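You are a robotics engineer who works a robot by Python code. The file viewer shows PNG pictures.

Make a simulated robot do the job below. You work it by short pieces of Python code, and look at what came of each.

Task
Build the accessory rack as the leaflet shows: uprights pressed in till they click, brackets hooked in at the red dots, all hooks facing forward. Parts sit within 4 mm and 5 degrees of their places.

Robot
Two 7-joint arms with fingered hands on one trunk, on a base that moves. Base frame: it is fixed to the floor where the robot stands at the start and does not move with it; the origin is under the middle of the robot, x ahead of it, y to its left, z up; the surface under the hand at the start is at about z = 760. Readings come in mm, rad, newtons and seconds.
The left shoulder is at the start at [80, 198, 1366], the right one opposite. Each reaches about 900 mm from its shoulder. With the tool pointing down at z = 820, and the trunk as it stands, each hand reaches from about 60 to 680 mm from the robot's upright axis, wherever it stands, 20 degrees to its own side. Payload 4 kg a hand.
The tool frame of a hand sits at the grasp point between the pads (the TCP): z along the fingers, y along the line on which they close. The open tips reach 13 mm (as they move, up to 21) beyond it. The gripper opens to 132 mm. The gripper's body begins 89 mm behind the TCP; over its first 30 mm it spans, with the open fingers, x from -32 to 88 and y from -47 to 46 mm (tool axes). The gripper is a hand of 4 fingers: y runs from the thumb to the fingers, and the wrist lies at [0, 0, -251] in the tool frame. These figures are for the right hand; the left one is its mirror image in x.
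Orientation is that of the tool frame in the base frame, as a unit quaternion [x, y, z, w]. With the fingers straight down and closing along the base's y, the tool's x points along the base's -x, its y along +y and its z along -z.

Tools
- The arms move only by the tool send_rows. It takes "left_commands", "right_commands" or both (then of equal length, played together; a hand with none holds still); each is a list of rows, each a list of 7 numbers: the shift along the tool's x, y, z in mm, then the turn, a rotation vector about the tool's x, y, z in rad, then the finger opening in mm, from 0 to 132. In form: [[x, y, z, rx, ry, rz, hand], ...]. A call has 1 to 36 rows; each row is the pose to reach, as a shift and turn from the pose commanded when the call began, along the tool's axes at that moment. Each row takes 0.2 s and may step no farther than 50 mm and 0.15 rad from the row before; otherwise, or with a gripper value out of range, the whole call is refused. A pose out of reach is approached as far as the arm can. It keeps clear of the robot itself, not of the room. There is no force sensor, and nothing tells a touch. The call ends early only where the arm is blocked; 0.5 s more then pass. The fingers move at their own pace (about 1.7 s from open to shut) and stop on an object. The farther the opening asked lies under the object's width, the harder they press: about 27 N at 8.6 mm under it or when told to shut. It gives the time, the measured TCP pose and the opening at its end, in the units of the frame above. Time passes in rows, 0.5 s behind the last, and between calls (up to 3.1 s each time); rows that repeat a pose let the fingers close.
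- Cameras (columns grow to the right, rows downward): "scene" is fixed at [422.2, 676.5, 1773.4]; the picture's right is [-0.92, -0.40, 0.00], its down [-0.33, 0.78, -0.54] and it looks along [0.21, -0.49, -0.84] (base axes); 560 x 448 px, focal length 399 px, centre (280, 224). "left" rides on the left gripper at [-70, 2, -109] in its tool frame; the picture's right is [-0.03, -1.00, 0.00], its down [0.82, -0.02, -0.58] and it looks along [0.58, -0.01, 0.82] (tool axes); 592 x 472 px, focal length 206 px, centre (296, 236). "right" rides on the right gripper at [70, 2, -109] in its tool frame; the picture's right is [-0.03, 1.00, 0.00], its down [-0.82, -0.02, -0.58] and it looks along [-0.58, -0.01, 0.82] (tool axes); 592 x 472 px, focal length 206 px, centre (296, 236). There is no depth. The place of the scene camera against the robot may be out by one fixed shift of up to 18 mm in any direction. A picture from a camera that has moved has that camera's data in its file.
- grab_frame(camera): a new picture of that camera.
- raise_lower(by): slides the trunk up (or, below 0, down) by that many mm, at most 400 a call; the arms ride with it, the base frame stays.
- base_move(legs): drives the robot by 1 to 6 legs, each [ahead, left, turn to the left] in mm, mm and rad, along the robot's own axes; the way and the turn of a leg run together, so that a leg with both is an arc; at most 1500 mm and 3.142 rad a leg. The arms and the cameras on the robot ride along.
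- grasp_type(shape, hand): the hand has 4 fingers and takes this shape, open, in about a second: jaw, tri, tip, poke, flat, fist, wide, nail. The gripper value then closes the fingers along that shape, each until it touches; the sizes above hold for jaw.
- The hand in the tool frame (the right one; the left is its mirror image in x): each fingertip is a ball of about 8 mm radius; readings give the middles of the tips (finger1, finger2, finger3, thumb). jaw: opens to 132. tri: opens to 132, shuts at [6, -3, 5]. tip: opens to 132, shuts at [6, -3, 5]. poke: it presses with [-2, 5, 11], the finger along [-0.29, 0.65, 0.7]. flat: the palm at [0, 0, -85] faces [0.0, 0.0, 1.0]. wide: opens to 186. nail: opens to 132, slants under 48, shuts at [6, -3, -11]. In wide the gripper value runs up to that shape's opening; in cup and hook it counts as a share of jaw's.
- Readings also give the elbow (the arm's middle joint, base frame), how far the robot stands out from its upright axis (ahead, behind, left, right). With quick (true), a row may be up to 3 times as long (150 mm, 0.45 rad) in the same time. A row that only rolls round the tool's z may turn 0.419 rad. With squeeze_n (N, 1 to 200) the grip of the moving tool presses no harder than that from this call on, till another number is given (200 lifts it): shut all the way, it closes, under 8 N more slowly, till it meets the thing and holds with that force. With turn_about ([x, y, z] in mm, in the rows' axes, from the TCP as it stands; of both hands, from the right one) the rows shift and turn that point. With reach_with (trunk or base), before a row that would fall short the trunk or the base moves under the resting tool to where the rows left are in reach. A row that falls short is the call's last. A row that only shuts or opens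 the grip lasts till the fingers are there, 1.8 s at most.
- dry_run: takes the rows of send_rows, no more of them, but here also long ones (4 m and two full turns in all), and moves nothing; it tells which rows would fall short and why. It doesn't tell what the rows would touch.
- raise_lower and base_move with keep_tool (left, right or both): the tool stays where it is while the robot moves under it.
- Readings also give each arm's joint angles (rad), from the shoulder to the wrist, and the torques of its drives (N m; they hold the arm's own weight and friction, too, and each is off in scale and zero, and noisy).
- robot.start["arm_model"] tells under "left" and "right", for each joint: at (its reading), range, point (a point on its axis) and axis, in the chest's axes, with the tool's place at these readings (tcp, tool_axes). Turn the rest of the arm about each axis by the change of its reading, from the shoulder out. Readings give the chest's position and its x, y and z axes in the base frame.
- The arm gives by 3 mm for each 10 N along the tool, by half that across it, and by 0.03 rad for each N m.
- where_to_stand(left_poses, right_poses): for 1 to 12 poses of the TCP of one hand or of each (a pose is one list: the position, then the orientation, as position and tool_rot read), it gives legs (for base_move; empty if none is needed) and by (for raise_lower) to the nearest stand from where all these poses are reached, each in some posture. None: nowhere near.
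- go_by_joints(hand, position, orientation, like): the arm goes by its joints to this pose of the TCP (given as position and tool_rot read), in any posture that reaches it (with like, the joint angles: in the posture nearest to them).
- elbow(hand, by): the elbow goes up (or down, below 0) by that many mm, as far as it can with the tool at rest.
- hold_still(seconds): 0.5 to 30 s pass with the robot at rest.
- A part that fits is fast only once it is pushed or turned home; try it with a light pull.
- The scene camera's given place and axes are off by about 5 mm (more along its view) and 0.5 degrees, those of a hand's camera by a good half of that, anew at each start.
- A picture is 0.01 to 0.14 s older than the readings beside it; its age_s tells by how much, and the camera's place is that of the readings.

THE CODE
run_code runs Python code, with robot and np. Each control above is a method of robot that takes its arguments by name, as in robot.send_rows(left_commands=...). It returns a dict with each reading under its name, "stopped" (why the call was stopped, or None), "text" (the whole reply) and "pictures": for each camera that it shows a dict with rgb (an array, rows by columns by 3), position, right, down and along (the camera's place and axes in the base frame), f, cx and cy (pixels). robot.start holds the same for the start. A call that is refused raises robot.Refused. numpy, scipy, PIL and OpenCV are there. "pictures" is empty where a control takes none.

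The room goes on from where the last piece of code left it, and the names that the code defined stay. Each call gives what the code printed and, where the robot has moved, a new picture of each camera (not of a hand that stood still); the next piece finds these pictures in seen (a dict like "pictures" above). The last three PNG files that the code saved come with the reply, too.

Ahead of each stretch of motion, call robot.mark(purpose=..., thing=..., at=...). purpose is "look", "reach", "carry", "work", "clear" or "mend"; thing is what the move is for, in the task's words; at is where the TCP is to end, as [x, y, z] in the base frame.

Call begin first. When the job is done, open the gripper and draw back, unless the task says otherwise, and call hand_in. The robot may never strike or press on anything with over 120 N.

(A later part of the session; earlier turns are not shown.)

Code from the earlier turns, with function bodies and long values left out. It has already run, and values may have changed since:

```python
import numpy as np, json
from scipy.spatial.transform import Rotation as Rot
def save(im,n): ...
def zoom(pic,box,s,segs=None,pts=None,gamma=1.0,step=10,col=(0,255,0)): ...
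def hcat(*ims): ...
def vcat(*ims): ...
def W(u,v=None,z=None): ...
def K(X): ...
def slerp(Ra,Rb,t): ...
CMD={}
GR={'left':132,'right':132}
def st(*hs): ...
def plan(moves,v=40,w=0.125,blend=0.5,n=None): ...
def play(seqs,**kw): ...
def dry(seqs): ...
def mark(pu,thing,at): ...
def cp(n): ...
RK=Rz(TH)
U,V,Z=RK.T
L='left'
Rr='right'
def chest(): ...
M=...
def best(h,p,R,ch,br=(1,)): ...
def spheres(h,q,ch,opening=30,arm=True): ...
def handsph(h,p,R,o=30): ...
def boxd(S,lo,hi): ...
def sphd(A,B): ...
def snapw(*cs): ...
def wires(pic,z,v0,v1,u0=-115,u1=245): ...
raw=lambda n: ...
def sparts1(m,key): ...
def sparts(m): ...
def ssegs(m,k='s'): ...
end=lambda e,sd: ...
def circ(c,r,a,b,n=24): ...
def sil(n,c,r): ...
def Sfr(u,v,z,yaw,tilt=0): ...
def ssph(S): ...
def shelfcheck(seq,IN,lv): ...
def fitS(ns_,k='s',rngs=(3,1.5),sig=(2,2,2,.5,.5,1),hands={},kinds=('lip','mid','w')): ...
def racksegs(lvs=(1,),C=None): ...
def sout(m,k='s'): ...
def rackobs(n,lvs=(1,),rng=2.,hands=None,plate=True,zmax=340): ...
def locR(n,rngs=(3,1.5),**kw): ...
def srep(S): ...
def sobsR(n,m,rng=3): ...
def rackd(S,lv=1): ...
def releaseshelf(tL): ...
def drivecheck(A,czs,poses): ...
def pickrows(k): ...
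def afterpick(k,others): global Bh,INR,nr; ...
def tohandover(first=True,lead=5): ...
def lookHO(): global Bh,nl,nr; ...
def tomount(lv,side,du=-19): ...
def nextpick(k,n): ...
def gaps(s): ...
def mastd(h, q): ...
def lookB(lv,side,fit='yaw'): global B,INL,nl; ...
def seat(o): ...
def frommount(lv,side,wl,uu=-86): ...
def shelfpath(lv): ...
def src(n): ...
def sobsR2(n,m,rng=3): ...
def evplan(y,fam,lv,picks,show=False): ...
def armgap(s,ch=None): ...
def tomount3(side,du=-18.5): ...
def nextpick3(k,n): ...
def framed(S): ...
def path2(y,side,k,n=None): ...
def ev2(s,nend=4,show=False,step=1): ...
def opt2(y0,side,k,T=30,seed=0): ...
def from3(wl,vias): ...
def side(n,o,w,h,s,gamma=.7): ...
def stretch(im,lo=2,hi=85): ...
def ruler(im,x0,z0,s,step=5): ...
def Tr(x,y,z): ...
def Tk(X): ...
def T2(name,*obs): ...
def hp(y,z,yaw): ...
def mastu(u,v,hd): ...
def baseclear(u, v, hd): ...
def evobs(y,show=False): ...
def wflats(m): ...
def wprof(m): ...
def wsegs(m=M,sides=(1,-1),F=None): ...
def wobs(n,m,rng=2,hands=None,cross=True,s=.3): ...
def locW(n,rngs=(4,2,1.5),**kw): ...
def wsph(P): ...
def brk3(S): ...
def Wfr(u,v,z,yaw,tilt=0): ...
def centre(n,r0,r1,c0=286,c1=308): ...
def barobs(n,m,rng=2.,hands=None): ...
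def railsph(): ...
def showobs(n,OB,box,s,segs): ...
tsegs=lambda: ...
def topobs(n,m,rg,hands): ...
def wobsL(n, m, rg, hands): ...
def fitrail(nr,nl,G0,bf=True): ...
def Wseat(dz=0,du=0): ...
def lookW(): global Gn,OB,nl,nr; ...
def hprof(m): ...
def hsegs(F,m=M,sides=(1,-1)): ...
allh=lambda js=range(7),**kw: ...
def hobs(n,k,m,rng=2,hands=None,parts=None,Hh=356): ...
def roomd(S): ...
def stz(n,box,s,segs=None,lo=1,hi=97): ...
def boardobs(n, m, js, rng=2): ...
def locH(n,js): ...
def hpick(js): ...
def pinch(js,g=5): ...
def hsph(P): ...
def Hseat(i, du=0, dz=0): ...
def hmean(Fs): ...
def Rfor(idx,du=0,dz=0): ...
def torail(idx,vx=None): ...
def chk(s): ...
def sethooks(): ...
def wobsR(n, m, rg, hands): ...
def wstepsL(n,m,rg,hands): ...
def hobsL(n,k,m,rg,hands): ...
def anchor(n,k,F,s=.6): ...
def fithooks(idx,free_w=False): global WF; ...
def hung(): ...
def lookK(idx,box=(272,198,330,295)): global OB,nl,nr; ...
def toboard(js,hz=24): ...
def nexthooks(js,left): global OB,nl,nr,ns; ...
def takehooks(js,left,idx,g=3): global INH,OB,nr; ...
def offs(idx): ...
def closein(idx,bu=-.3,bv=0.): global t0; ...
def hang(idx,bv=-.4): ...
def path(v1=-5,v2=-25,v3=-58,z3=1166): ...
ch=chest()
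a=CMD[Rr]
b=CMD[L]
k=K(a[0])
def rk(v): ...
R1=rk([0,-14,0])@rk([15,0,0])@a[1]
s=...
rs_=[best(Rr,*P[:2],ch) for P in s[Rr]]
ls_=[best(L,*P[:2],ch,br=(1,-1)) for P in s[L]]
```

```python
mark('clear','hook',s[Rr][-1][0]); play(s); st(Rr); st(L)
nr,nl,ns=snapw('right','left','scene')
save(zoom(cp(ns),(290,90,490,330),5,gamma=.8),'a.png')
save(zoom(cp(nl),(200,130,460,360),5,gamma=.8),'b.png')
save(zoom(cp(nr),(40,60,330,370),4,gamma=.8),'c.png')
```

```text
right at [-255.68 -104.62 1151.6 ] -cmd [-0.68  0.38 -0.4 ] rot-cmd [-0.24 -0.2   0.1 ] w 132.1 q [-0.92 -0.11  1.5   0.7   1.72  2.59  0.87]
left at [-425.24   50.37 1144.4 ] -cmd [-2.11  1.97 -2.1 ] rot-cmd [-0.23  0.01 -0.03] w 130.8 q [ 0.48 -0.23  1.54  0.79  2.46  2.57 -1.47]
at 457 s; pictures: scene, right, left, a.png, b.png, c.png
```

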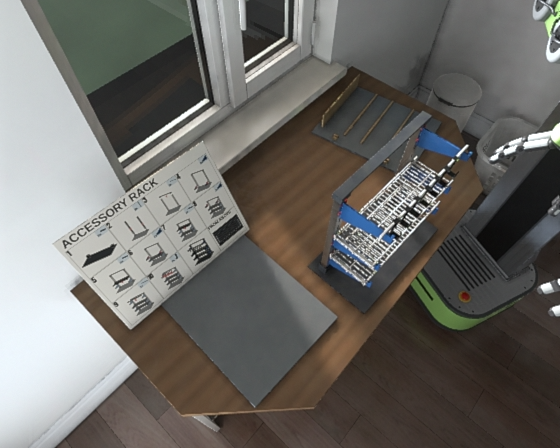

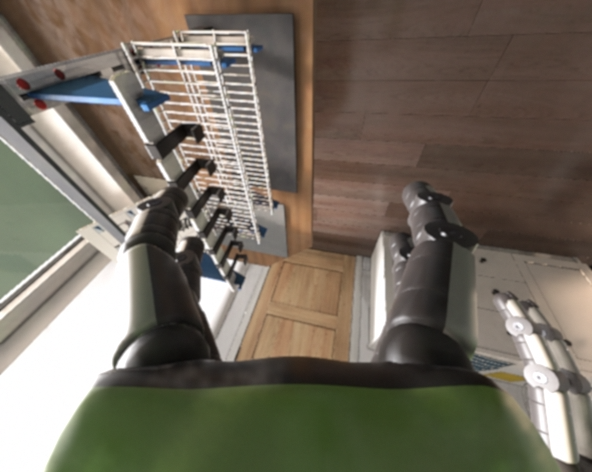

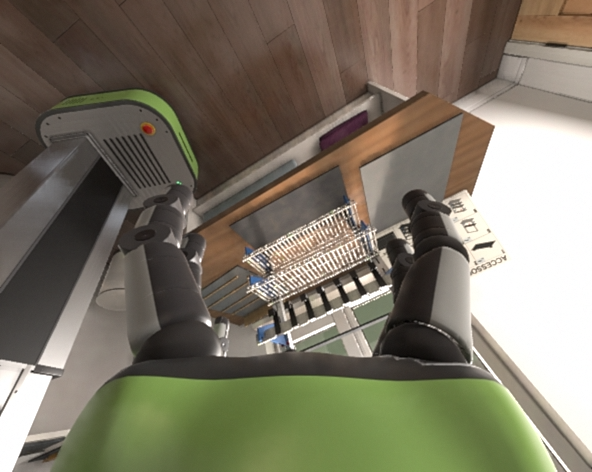

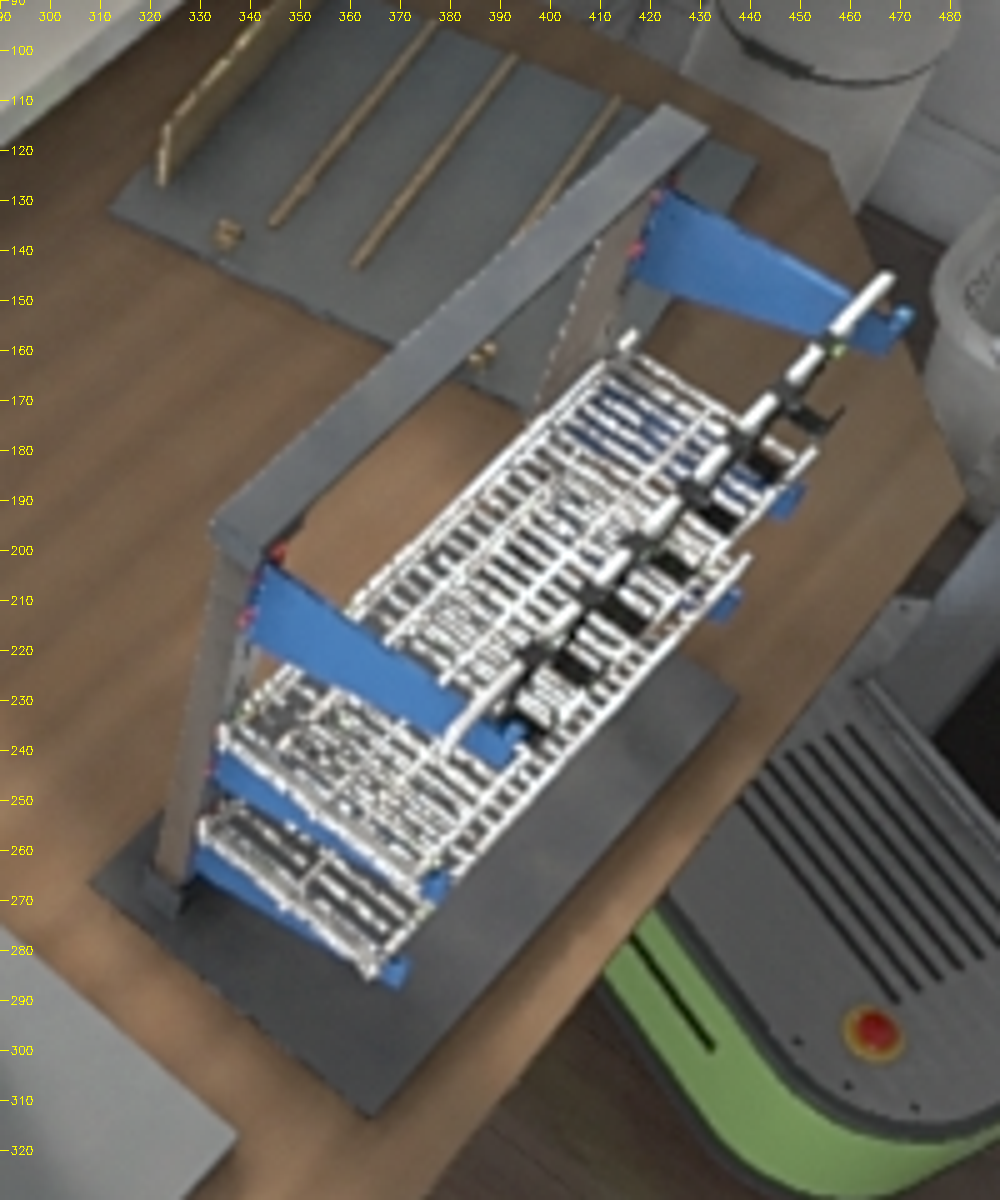

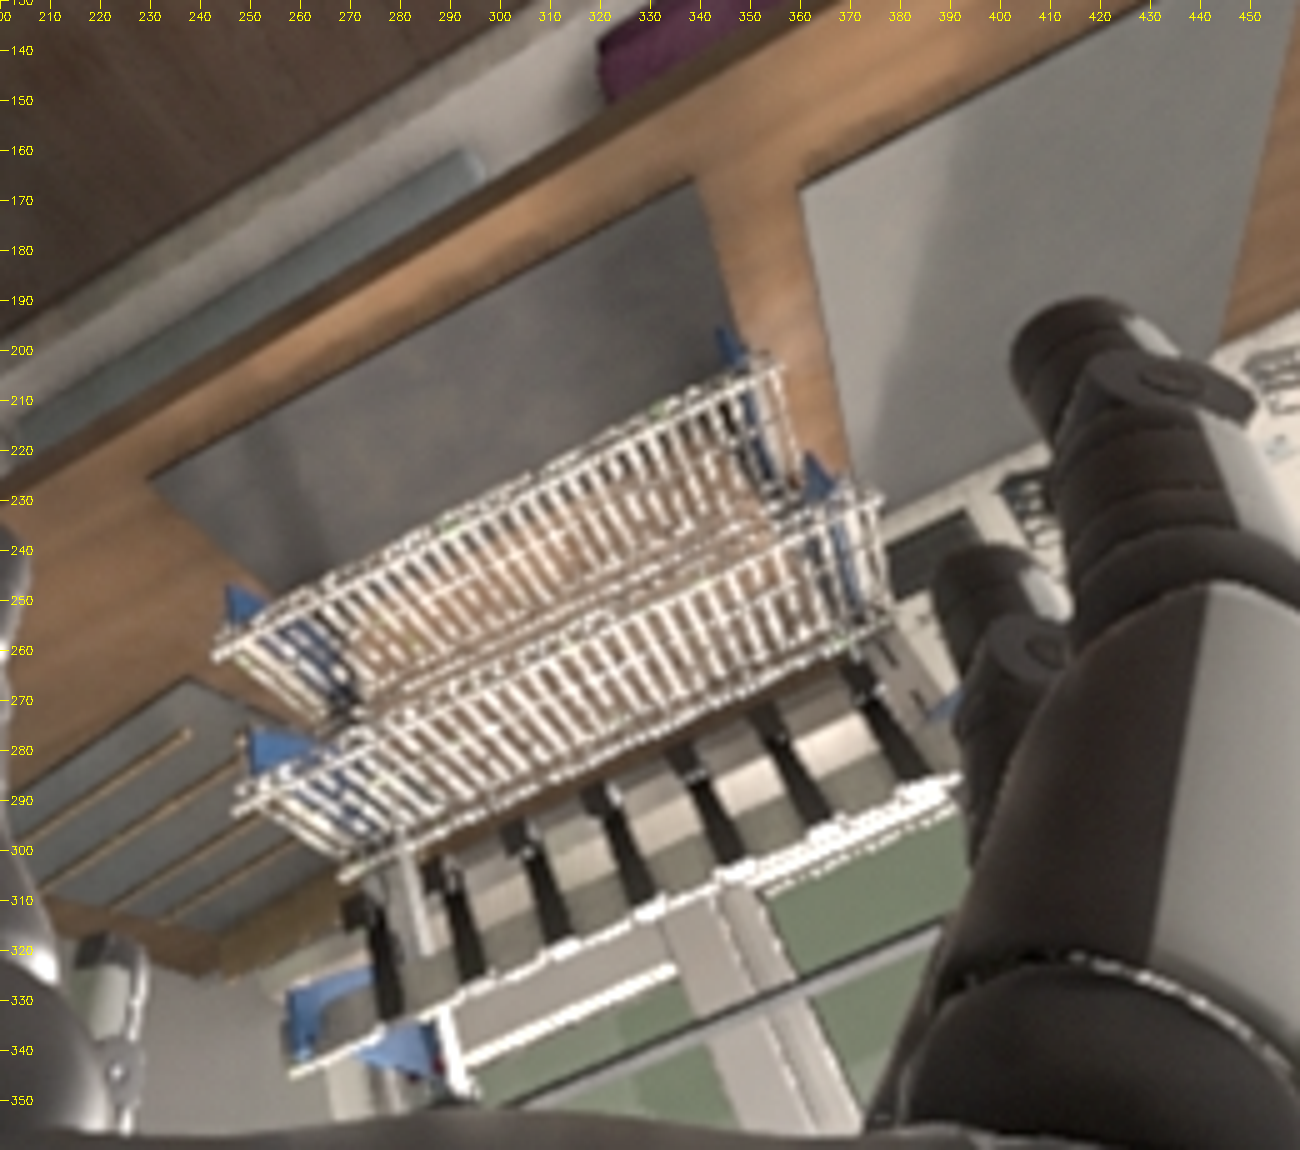

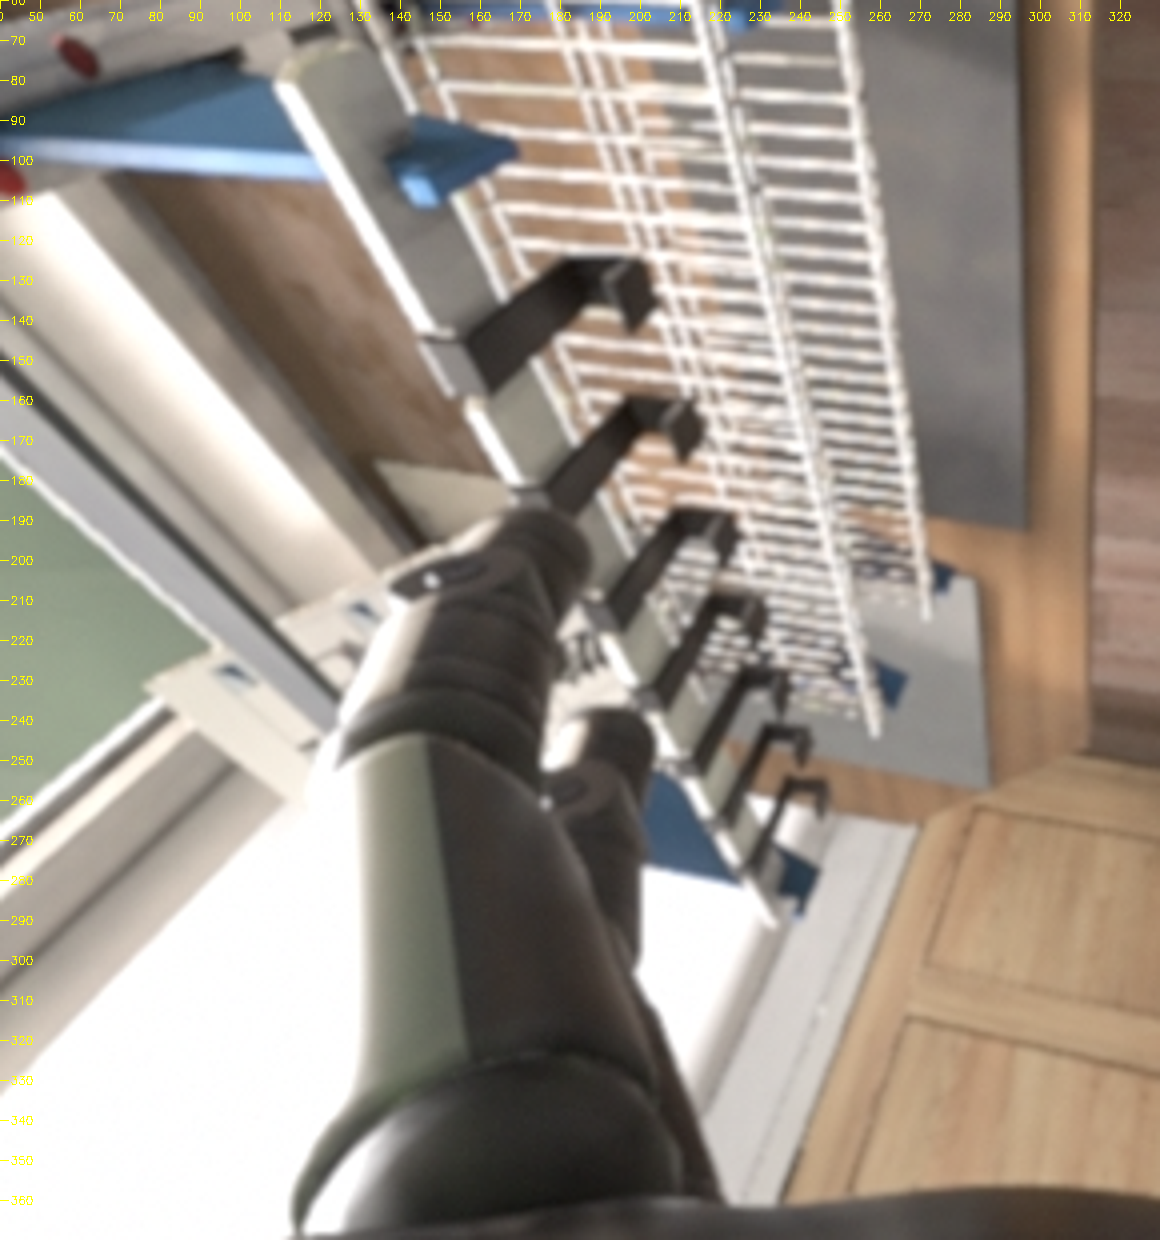

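```python
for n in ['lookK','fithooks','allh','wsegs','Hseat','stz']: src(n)
print([k for k in M if k[0] in 'sw'][:40])
im=seen['scene']['rgb'] if 'scene' in seen else None
save(zoom(cp(ns),(45,130,260,335),6,gamma=1.0),'a.png')
```

```text
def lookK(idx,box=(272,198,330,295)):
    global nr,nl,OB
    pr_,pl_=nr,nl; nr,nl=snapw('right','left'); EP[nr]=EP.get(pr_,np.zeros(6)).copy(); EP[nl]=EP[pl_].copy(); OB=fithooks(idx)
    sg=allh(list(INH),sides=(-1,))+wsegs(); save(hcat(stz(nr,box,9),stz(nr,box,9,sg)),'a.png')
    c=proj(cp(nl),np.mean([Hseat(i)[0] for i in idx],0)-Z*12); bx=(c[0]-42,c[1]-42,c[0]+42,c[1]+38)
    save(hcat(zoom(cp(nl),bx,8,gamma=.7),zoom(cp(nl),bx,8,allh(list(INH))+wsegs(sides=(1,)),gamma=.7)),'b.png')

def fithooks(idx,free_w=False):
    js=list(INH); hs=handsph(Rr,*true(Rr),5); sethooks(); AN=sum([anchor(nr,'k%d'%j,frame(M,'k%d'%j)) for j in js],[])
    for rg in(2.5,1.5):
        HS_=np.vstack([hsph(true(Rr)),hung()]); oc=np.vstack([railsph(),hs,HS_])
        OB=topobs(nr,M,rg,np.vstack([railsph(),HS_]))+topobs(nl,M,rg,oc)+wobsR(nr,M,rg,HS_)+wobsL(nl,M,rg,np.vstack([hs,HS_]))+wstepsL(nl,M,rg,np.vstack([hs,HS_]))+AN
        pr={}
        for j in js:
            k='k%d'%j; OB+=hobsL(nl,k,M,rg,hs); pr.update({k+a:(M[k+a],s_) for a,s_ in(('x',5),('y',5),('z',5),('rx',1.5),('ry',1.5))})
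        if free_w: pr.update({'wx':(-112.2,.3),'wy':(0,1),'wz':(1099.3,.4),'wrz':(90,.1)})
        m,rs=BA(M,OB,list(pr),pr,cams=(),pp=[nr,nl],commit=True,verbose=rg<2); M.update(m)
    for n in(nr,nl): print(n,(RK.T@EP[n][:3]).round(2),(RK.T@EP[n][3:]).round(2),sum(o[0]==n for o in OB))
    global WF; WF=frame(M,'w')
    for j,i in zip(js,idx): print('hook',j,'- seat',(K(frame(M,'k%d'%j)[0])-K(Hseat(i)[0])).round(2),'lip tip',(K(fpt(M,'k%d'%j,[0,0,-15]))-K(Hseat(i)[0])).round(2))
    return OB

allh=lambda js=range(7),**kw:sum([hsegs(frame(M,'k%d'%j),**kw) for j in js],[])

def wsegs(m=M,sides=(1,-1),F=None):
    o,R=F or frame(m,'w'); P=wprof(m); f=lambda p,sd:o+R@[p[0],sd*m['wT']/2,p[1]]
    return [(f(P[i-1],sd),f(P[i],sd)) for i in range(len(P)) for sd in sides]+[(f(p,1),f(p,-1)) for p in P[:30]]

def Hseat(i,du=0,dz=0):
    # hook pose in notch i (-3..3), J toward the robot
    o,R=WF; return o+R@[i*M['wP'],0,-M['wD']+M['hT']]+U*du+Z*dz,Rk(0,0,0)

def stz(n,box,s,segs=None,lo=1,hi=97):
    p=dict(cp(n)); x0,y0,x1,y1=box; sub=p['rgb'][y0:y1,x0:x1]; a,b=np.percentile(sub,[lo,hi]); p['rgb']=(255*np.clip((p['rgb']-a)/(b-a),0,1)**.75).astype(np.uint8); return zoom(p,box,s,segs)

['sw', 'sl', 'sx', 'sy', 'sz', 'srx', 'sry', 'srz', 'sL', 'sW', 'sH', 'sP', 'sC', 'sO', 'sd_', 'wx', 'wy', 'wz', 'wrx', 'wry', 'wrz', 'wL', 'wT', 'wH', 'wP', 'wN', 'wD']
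at 457 s; pictures: a.png
```

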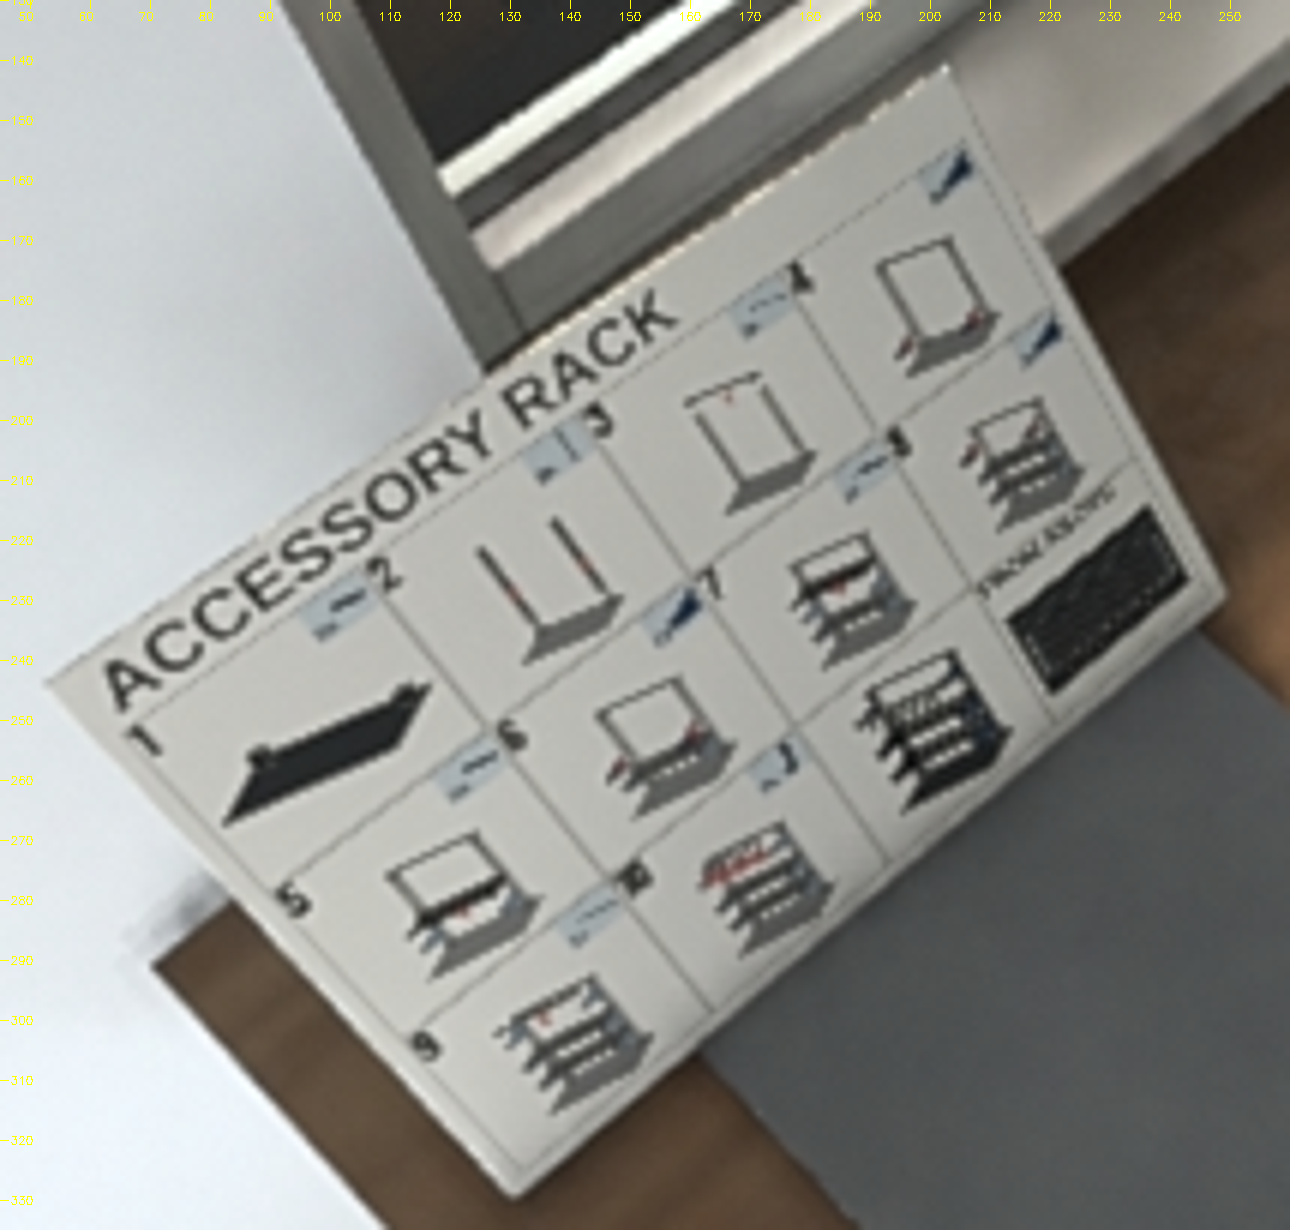

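```python
sg=sum([hsegs(Hseat(i),sides=(-1,)) for i in range(-3,4)],[])+wsegs(sides=(1,))
bx=(100,65,260,300)
save(hcat(zoom(cp(nr),bx,5,gamma=.8),zoom(cp(nr),bx,5,sg,gamma=.8)),'a.png')
bx=(245,250,400,355)
sg2=sum([hsegs(Hseat(i),sides=(1,)) for i in range(-3,4)],[])+wsegs(sides=(1,))
save(vcat(zoom(cp(nl),bx,7,gamma=.7),zoom(cp(nl),bx,7,sg2,gamma=.7)),'b.png')
try:
    save(zoom(cp(ns),(290,90,490,330),5,racksegs()+wsegs(sides=(1,)),gamma=.8),'c.png')
except Exception as e: print(e)
print({k:round(float(M[k]),2) for k in ['wx','wy','wz','wrx','wry','wrz','wN','wD','wP']})
```

```text
{'wx': -112.46, 'wy': 0.25, 'wz': 1099.42, 'wrx': -0.4, 'wry': -0.02, 'wrz': 89.97, 'wN': 18.23, 'wD': 4.01, 'wP': 37.81}
at 457 s; pictures: a.png, b.png, c.png
```

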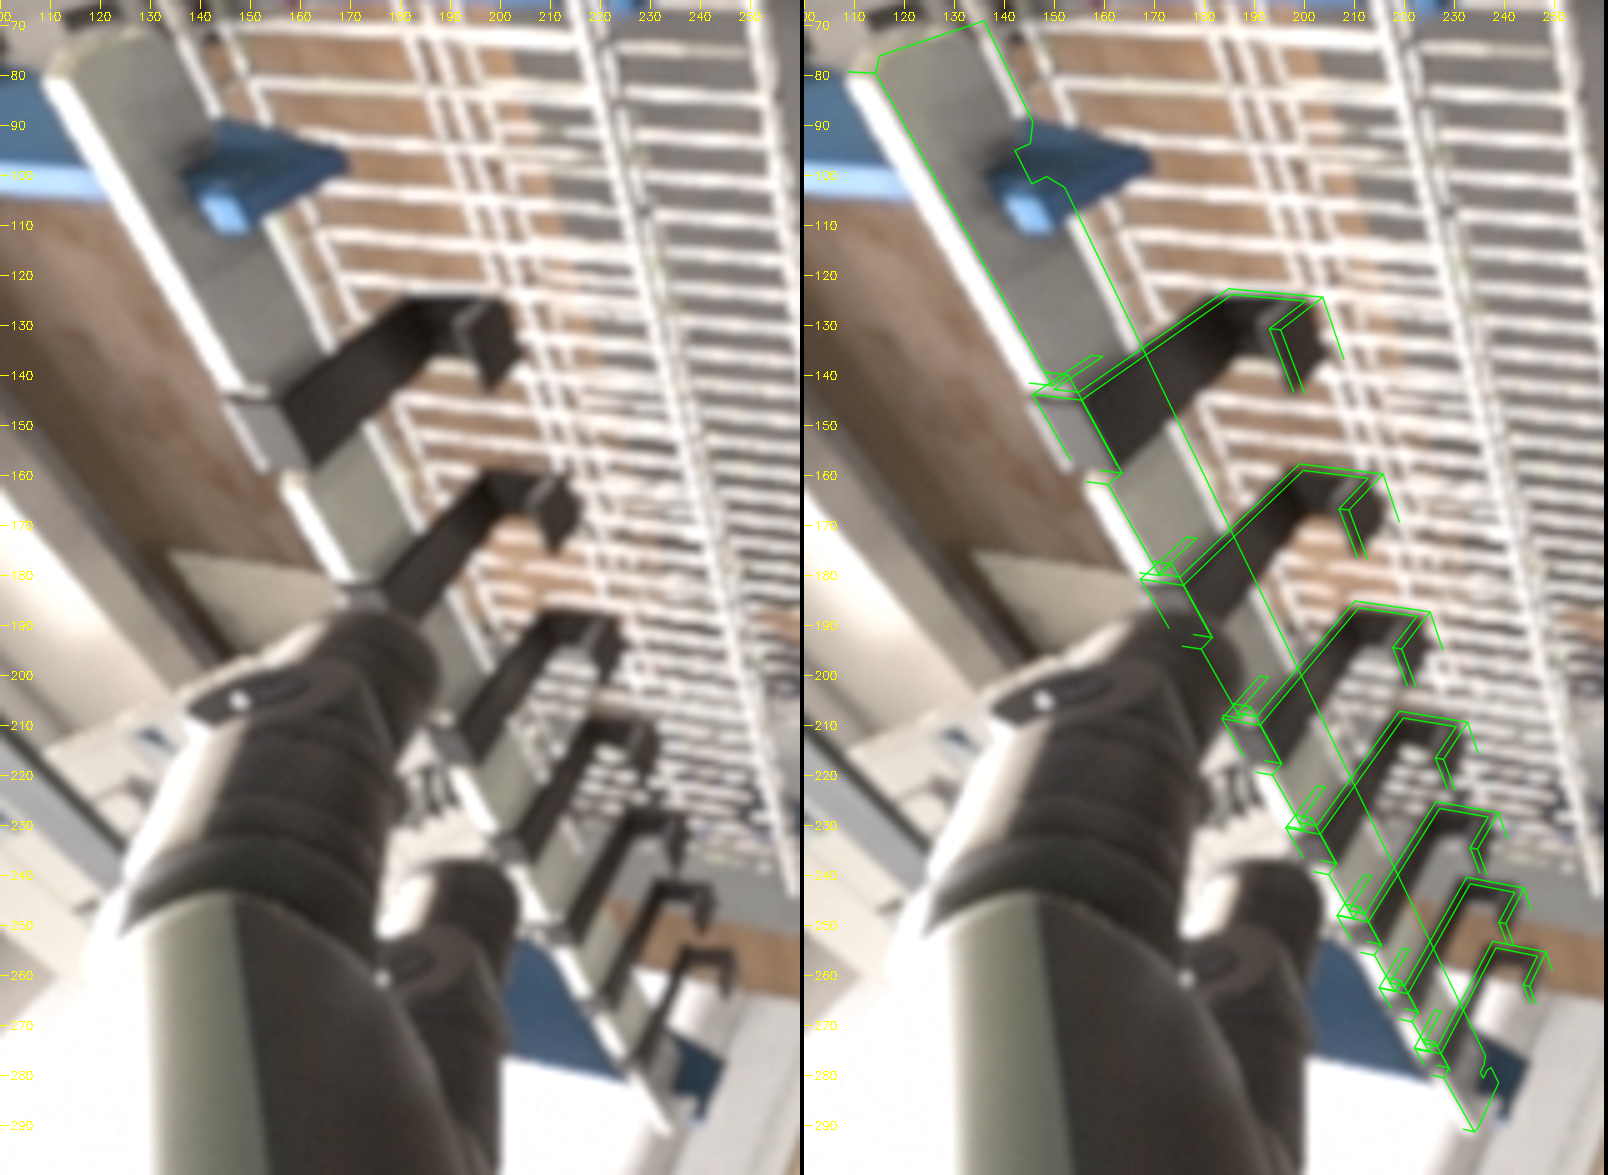

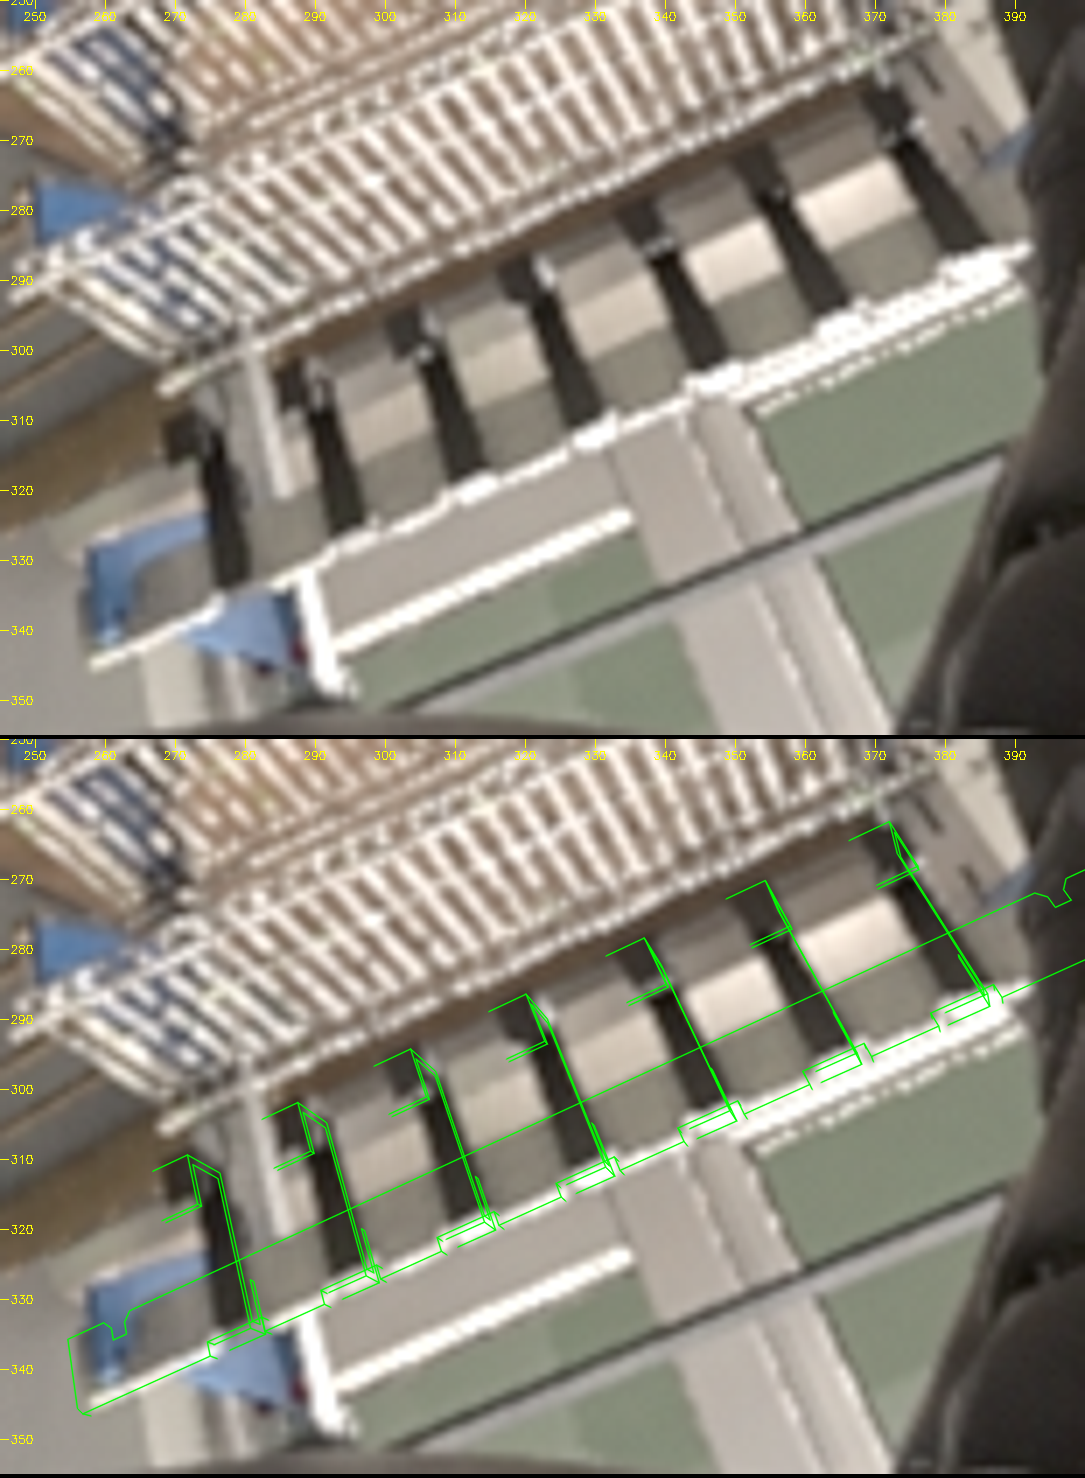

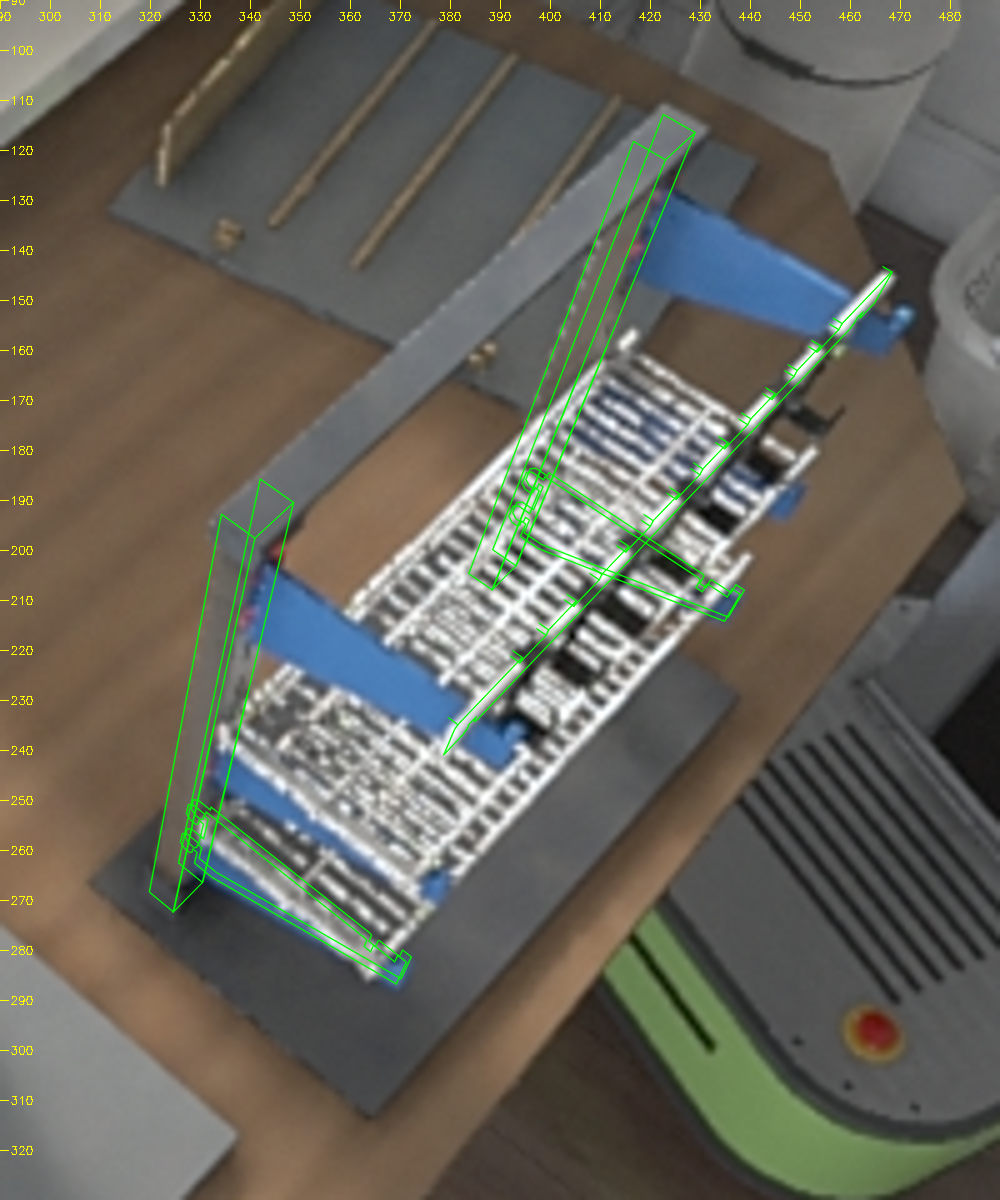

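Request:
hand_in()

```text
Handed in.
```

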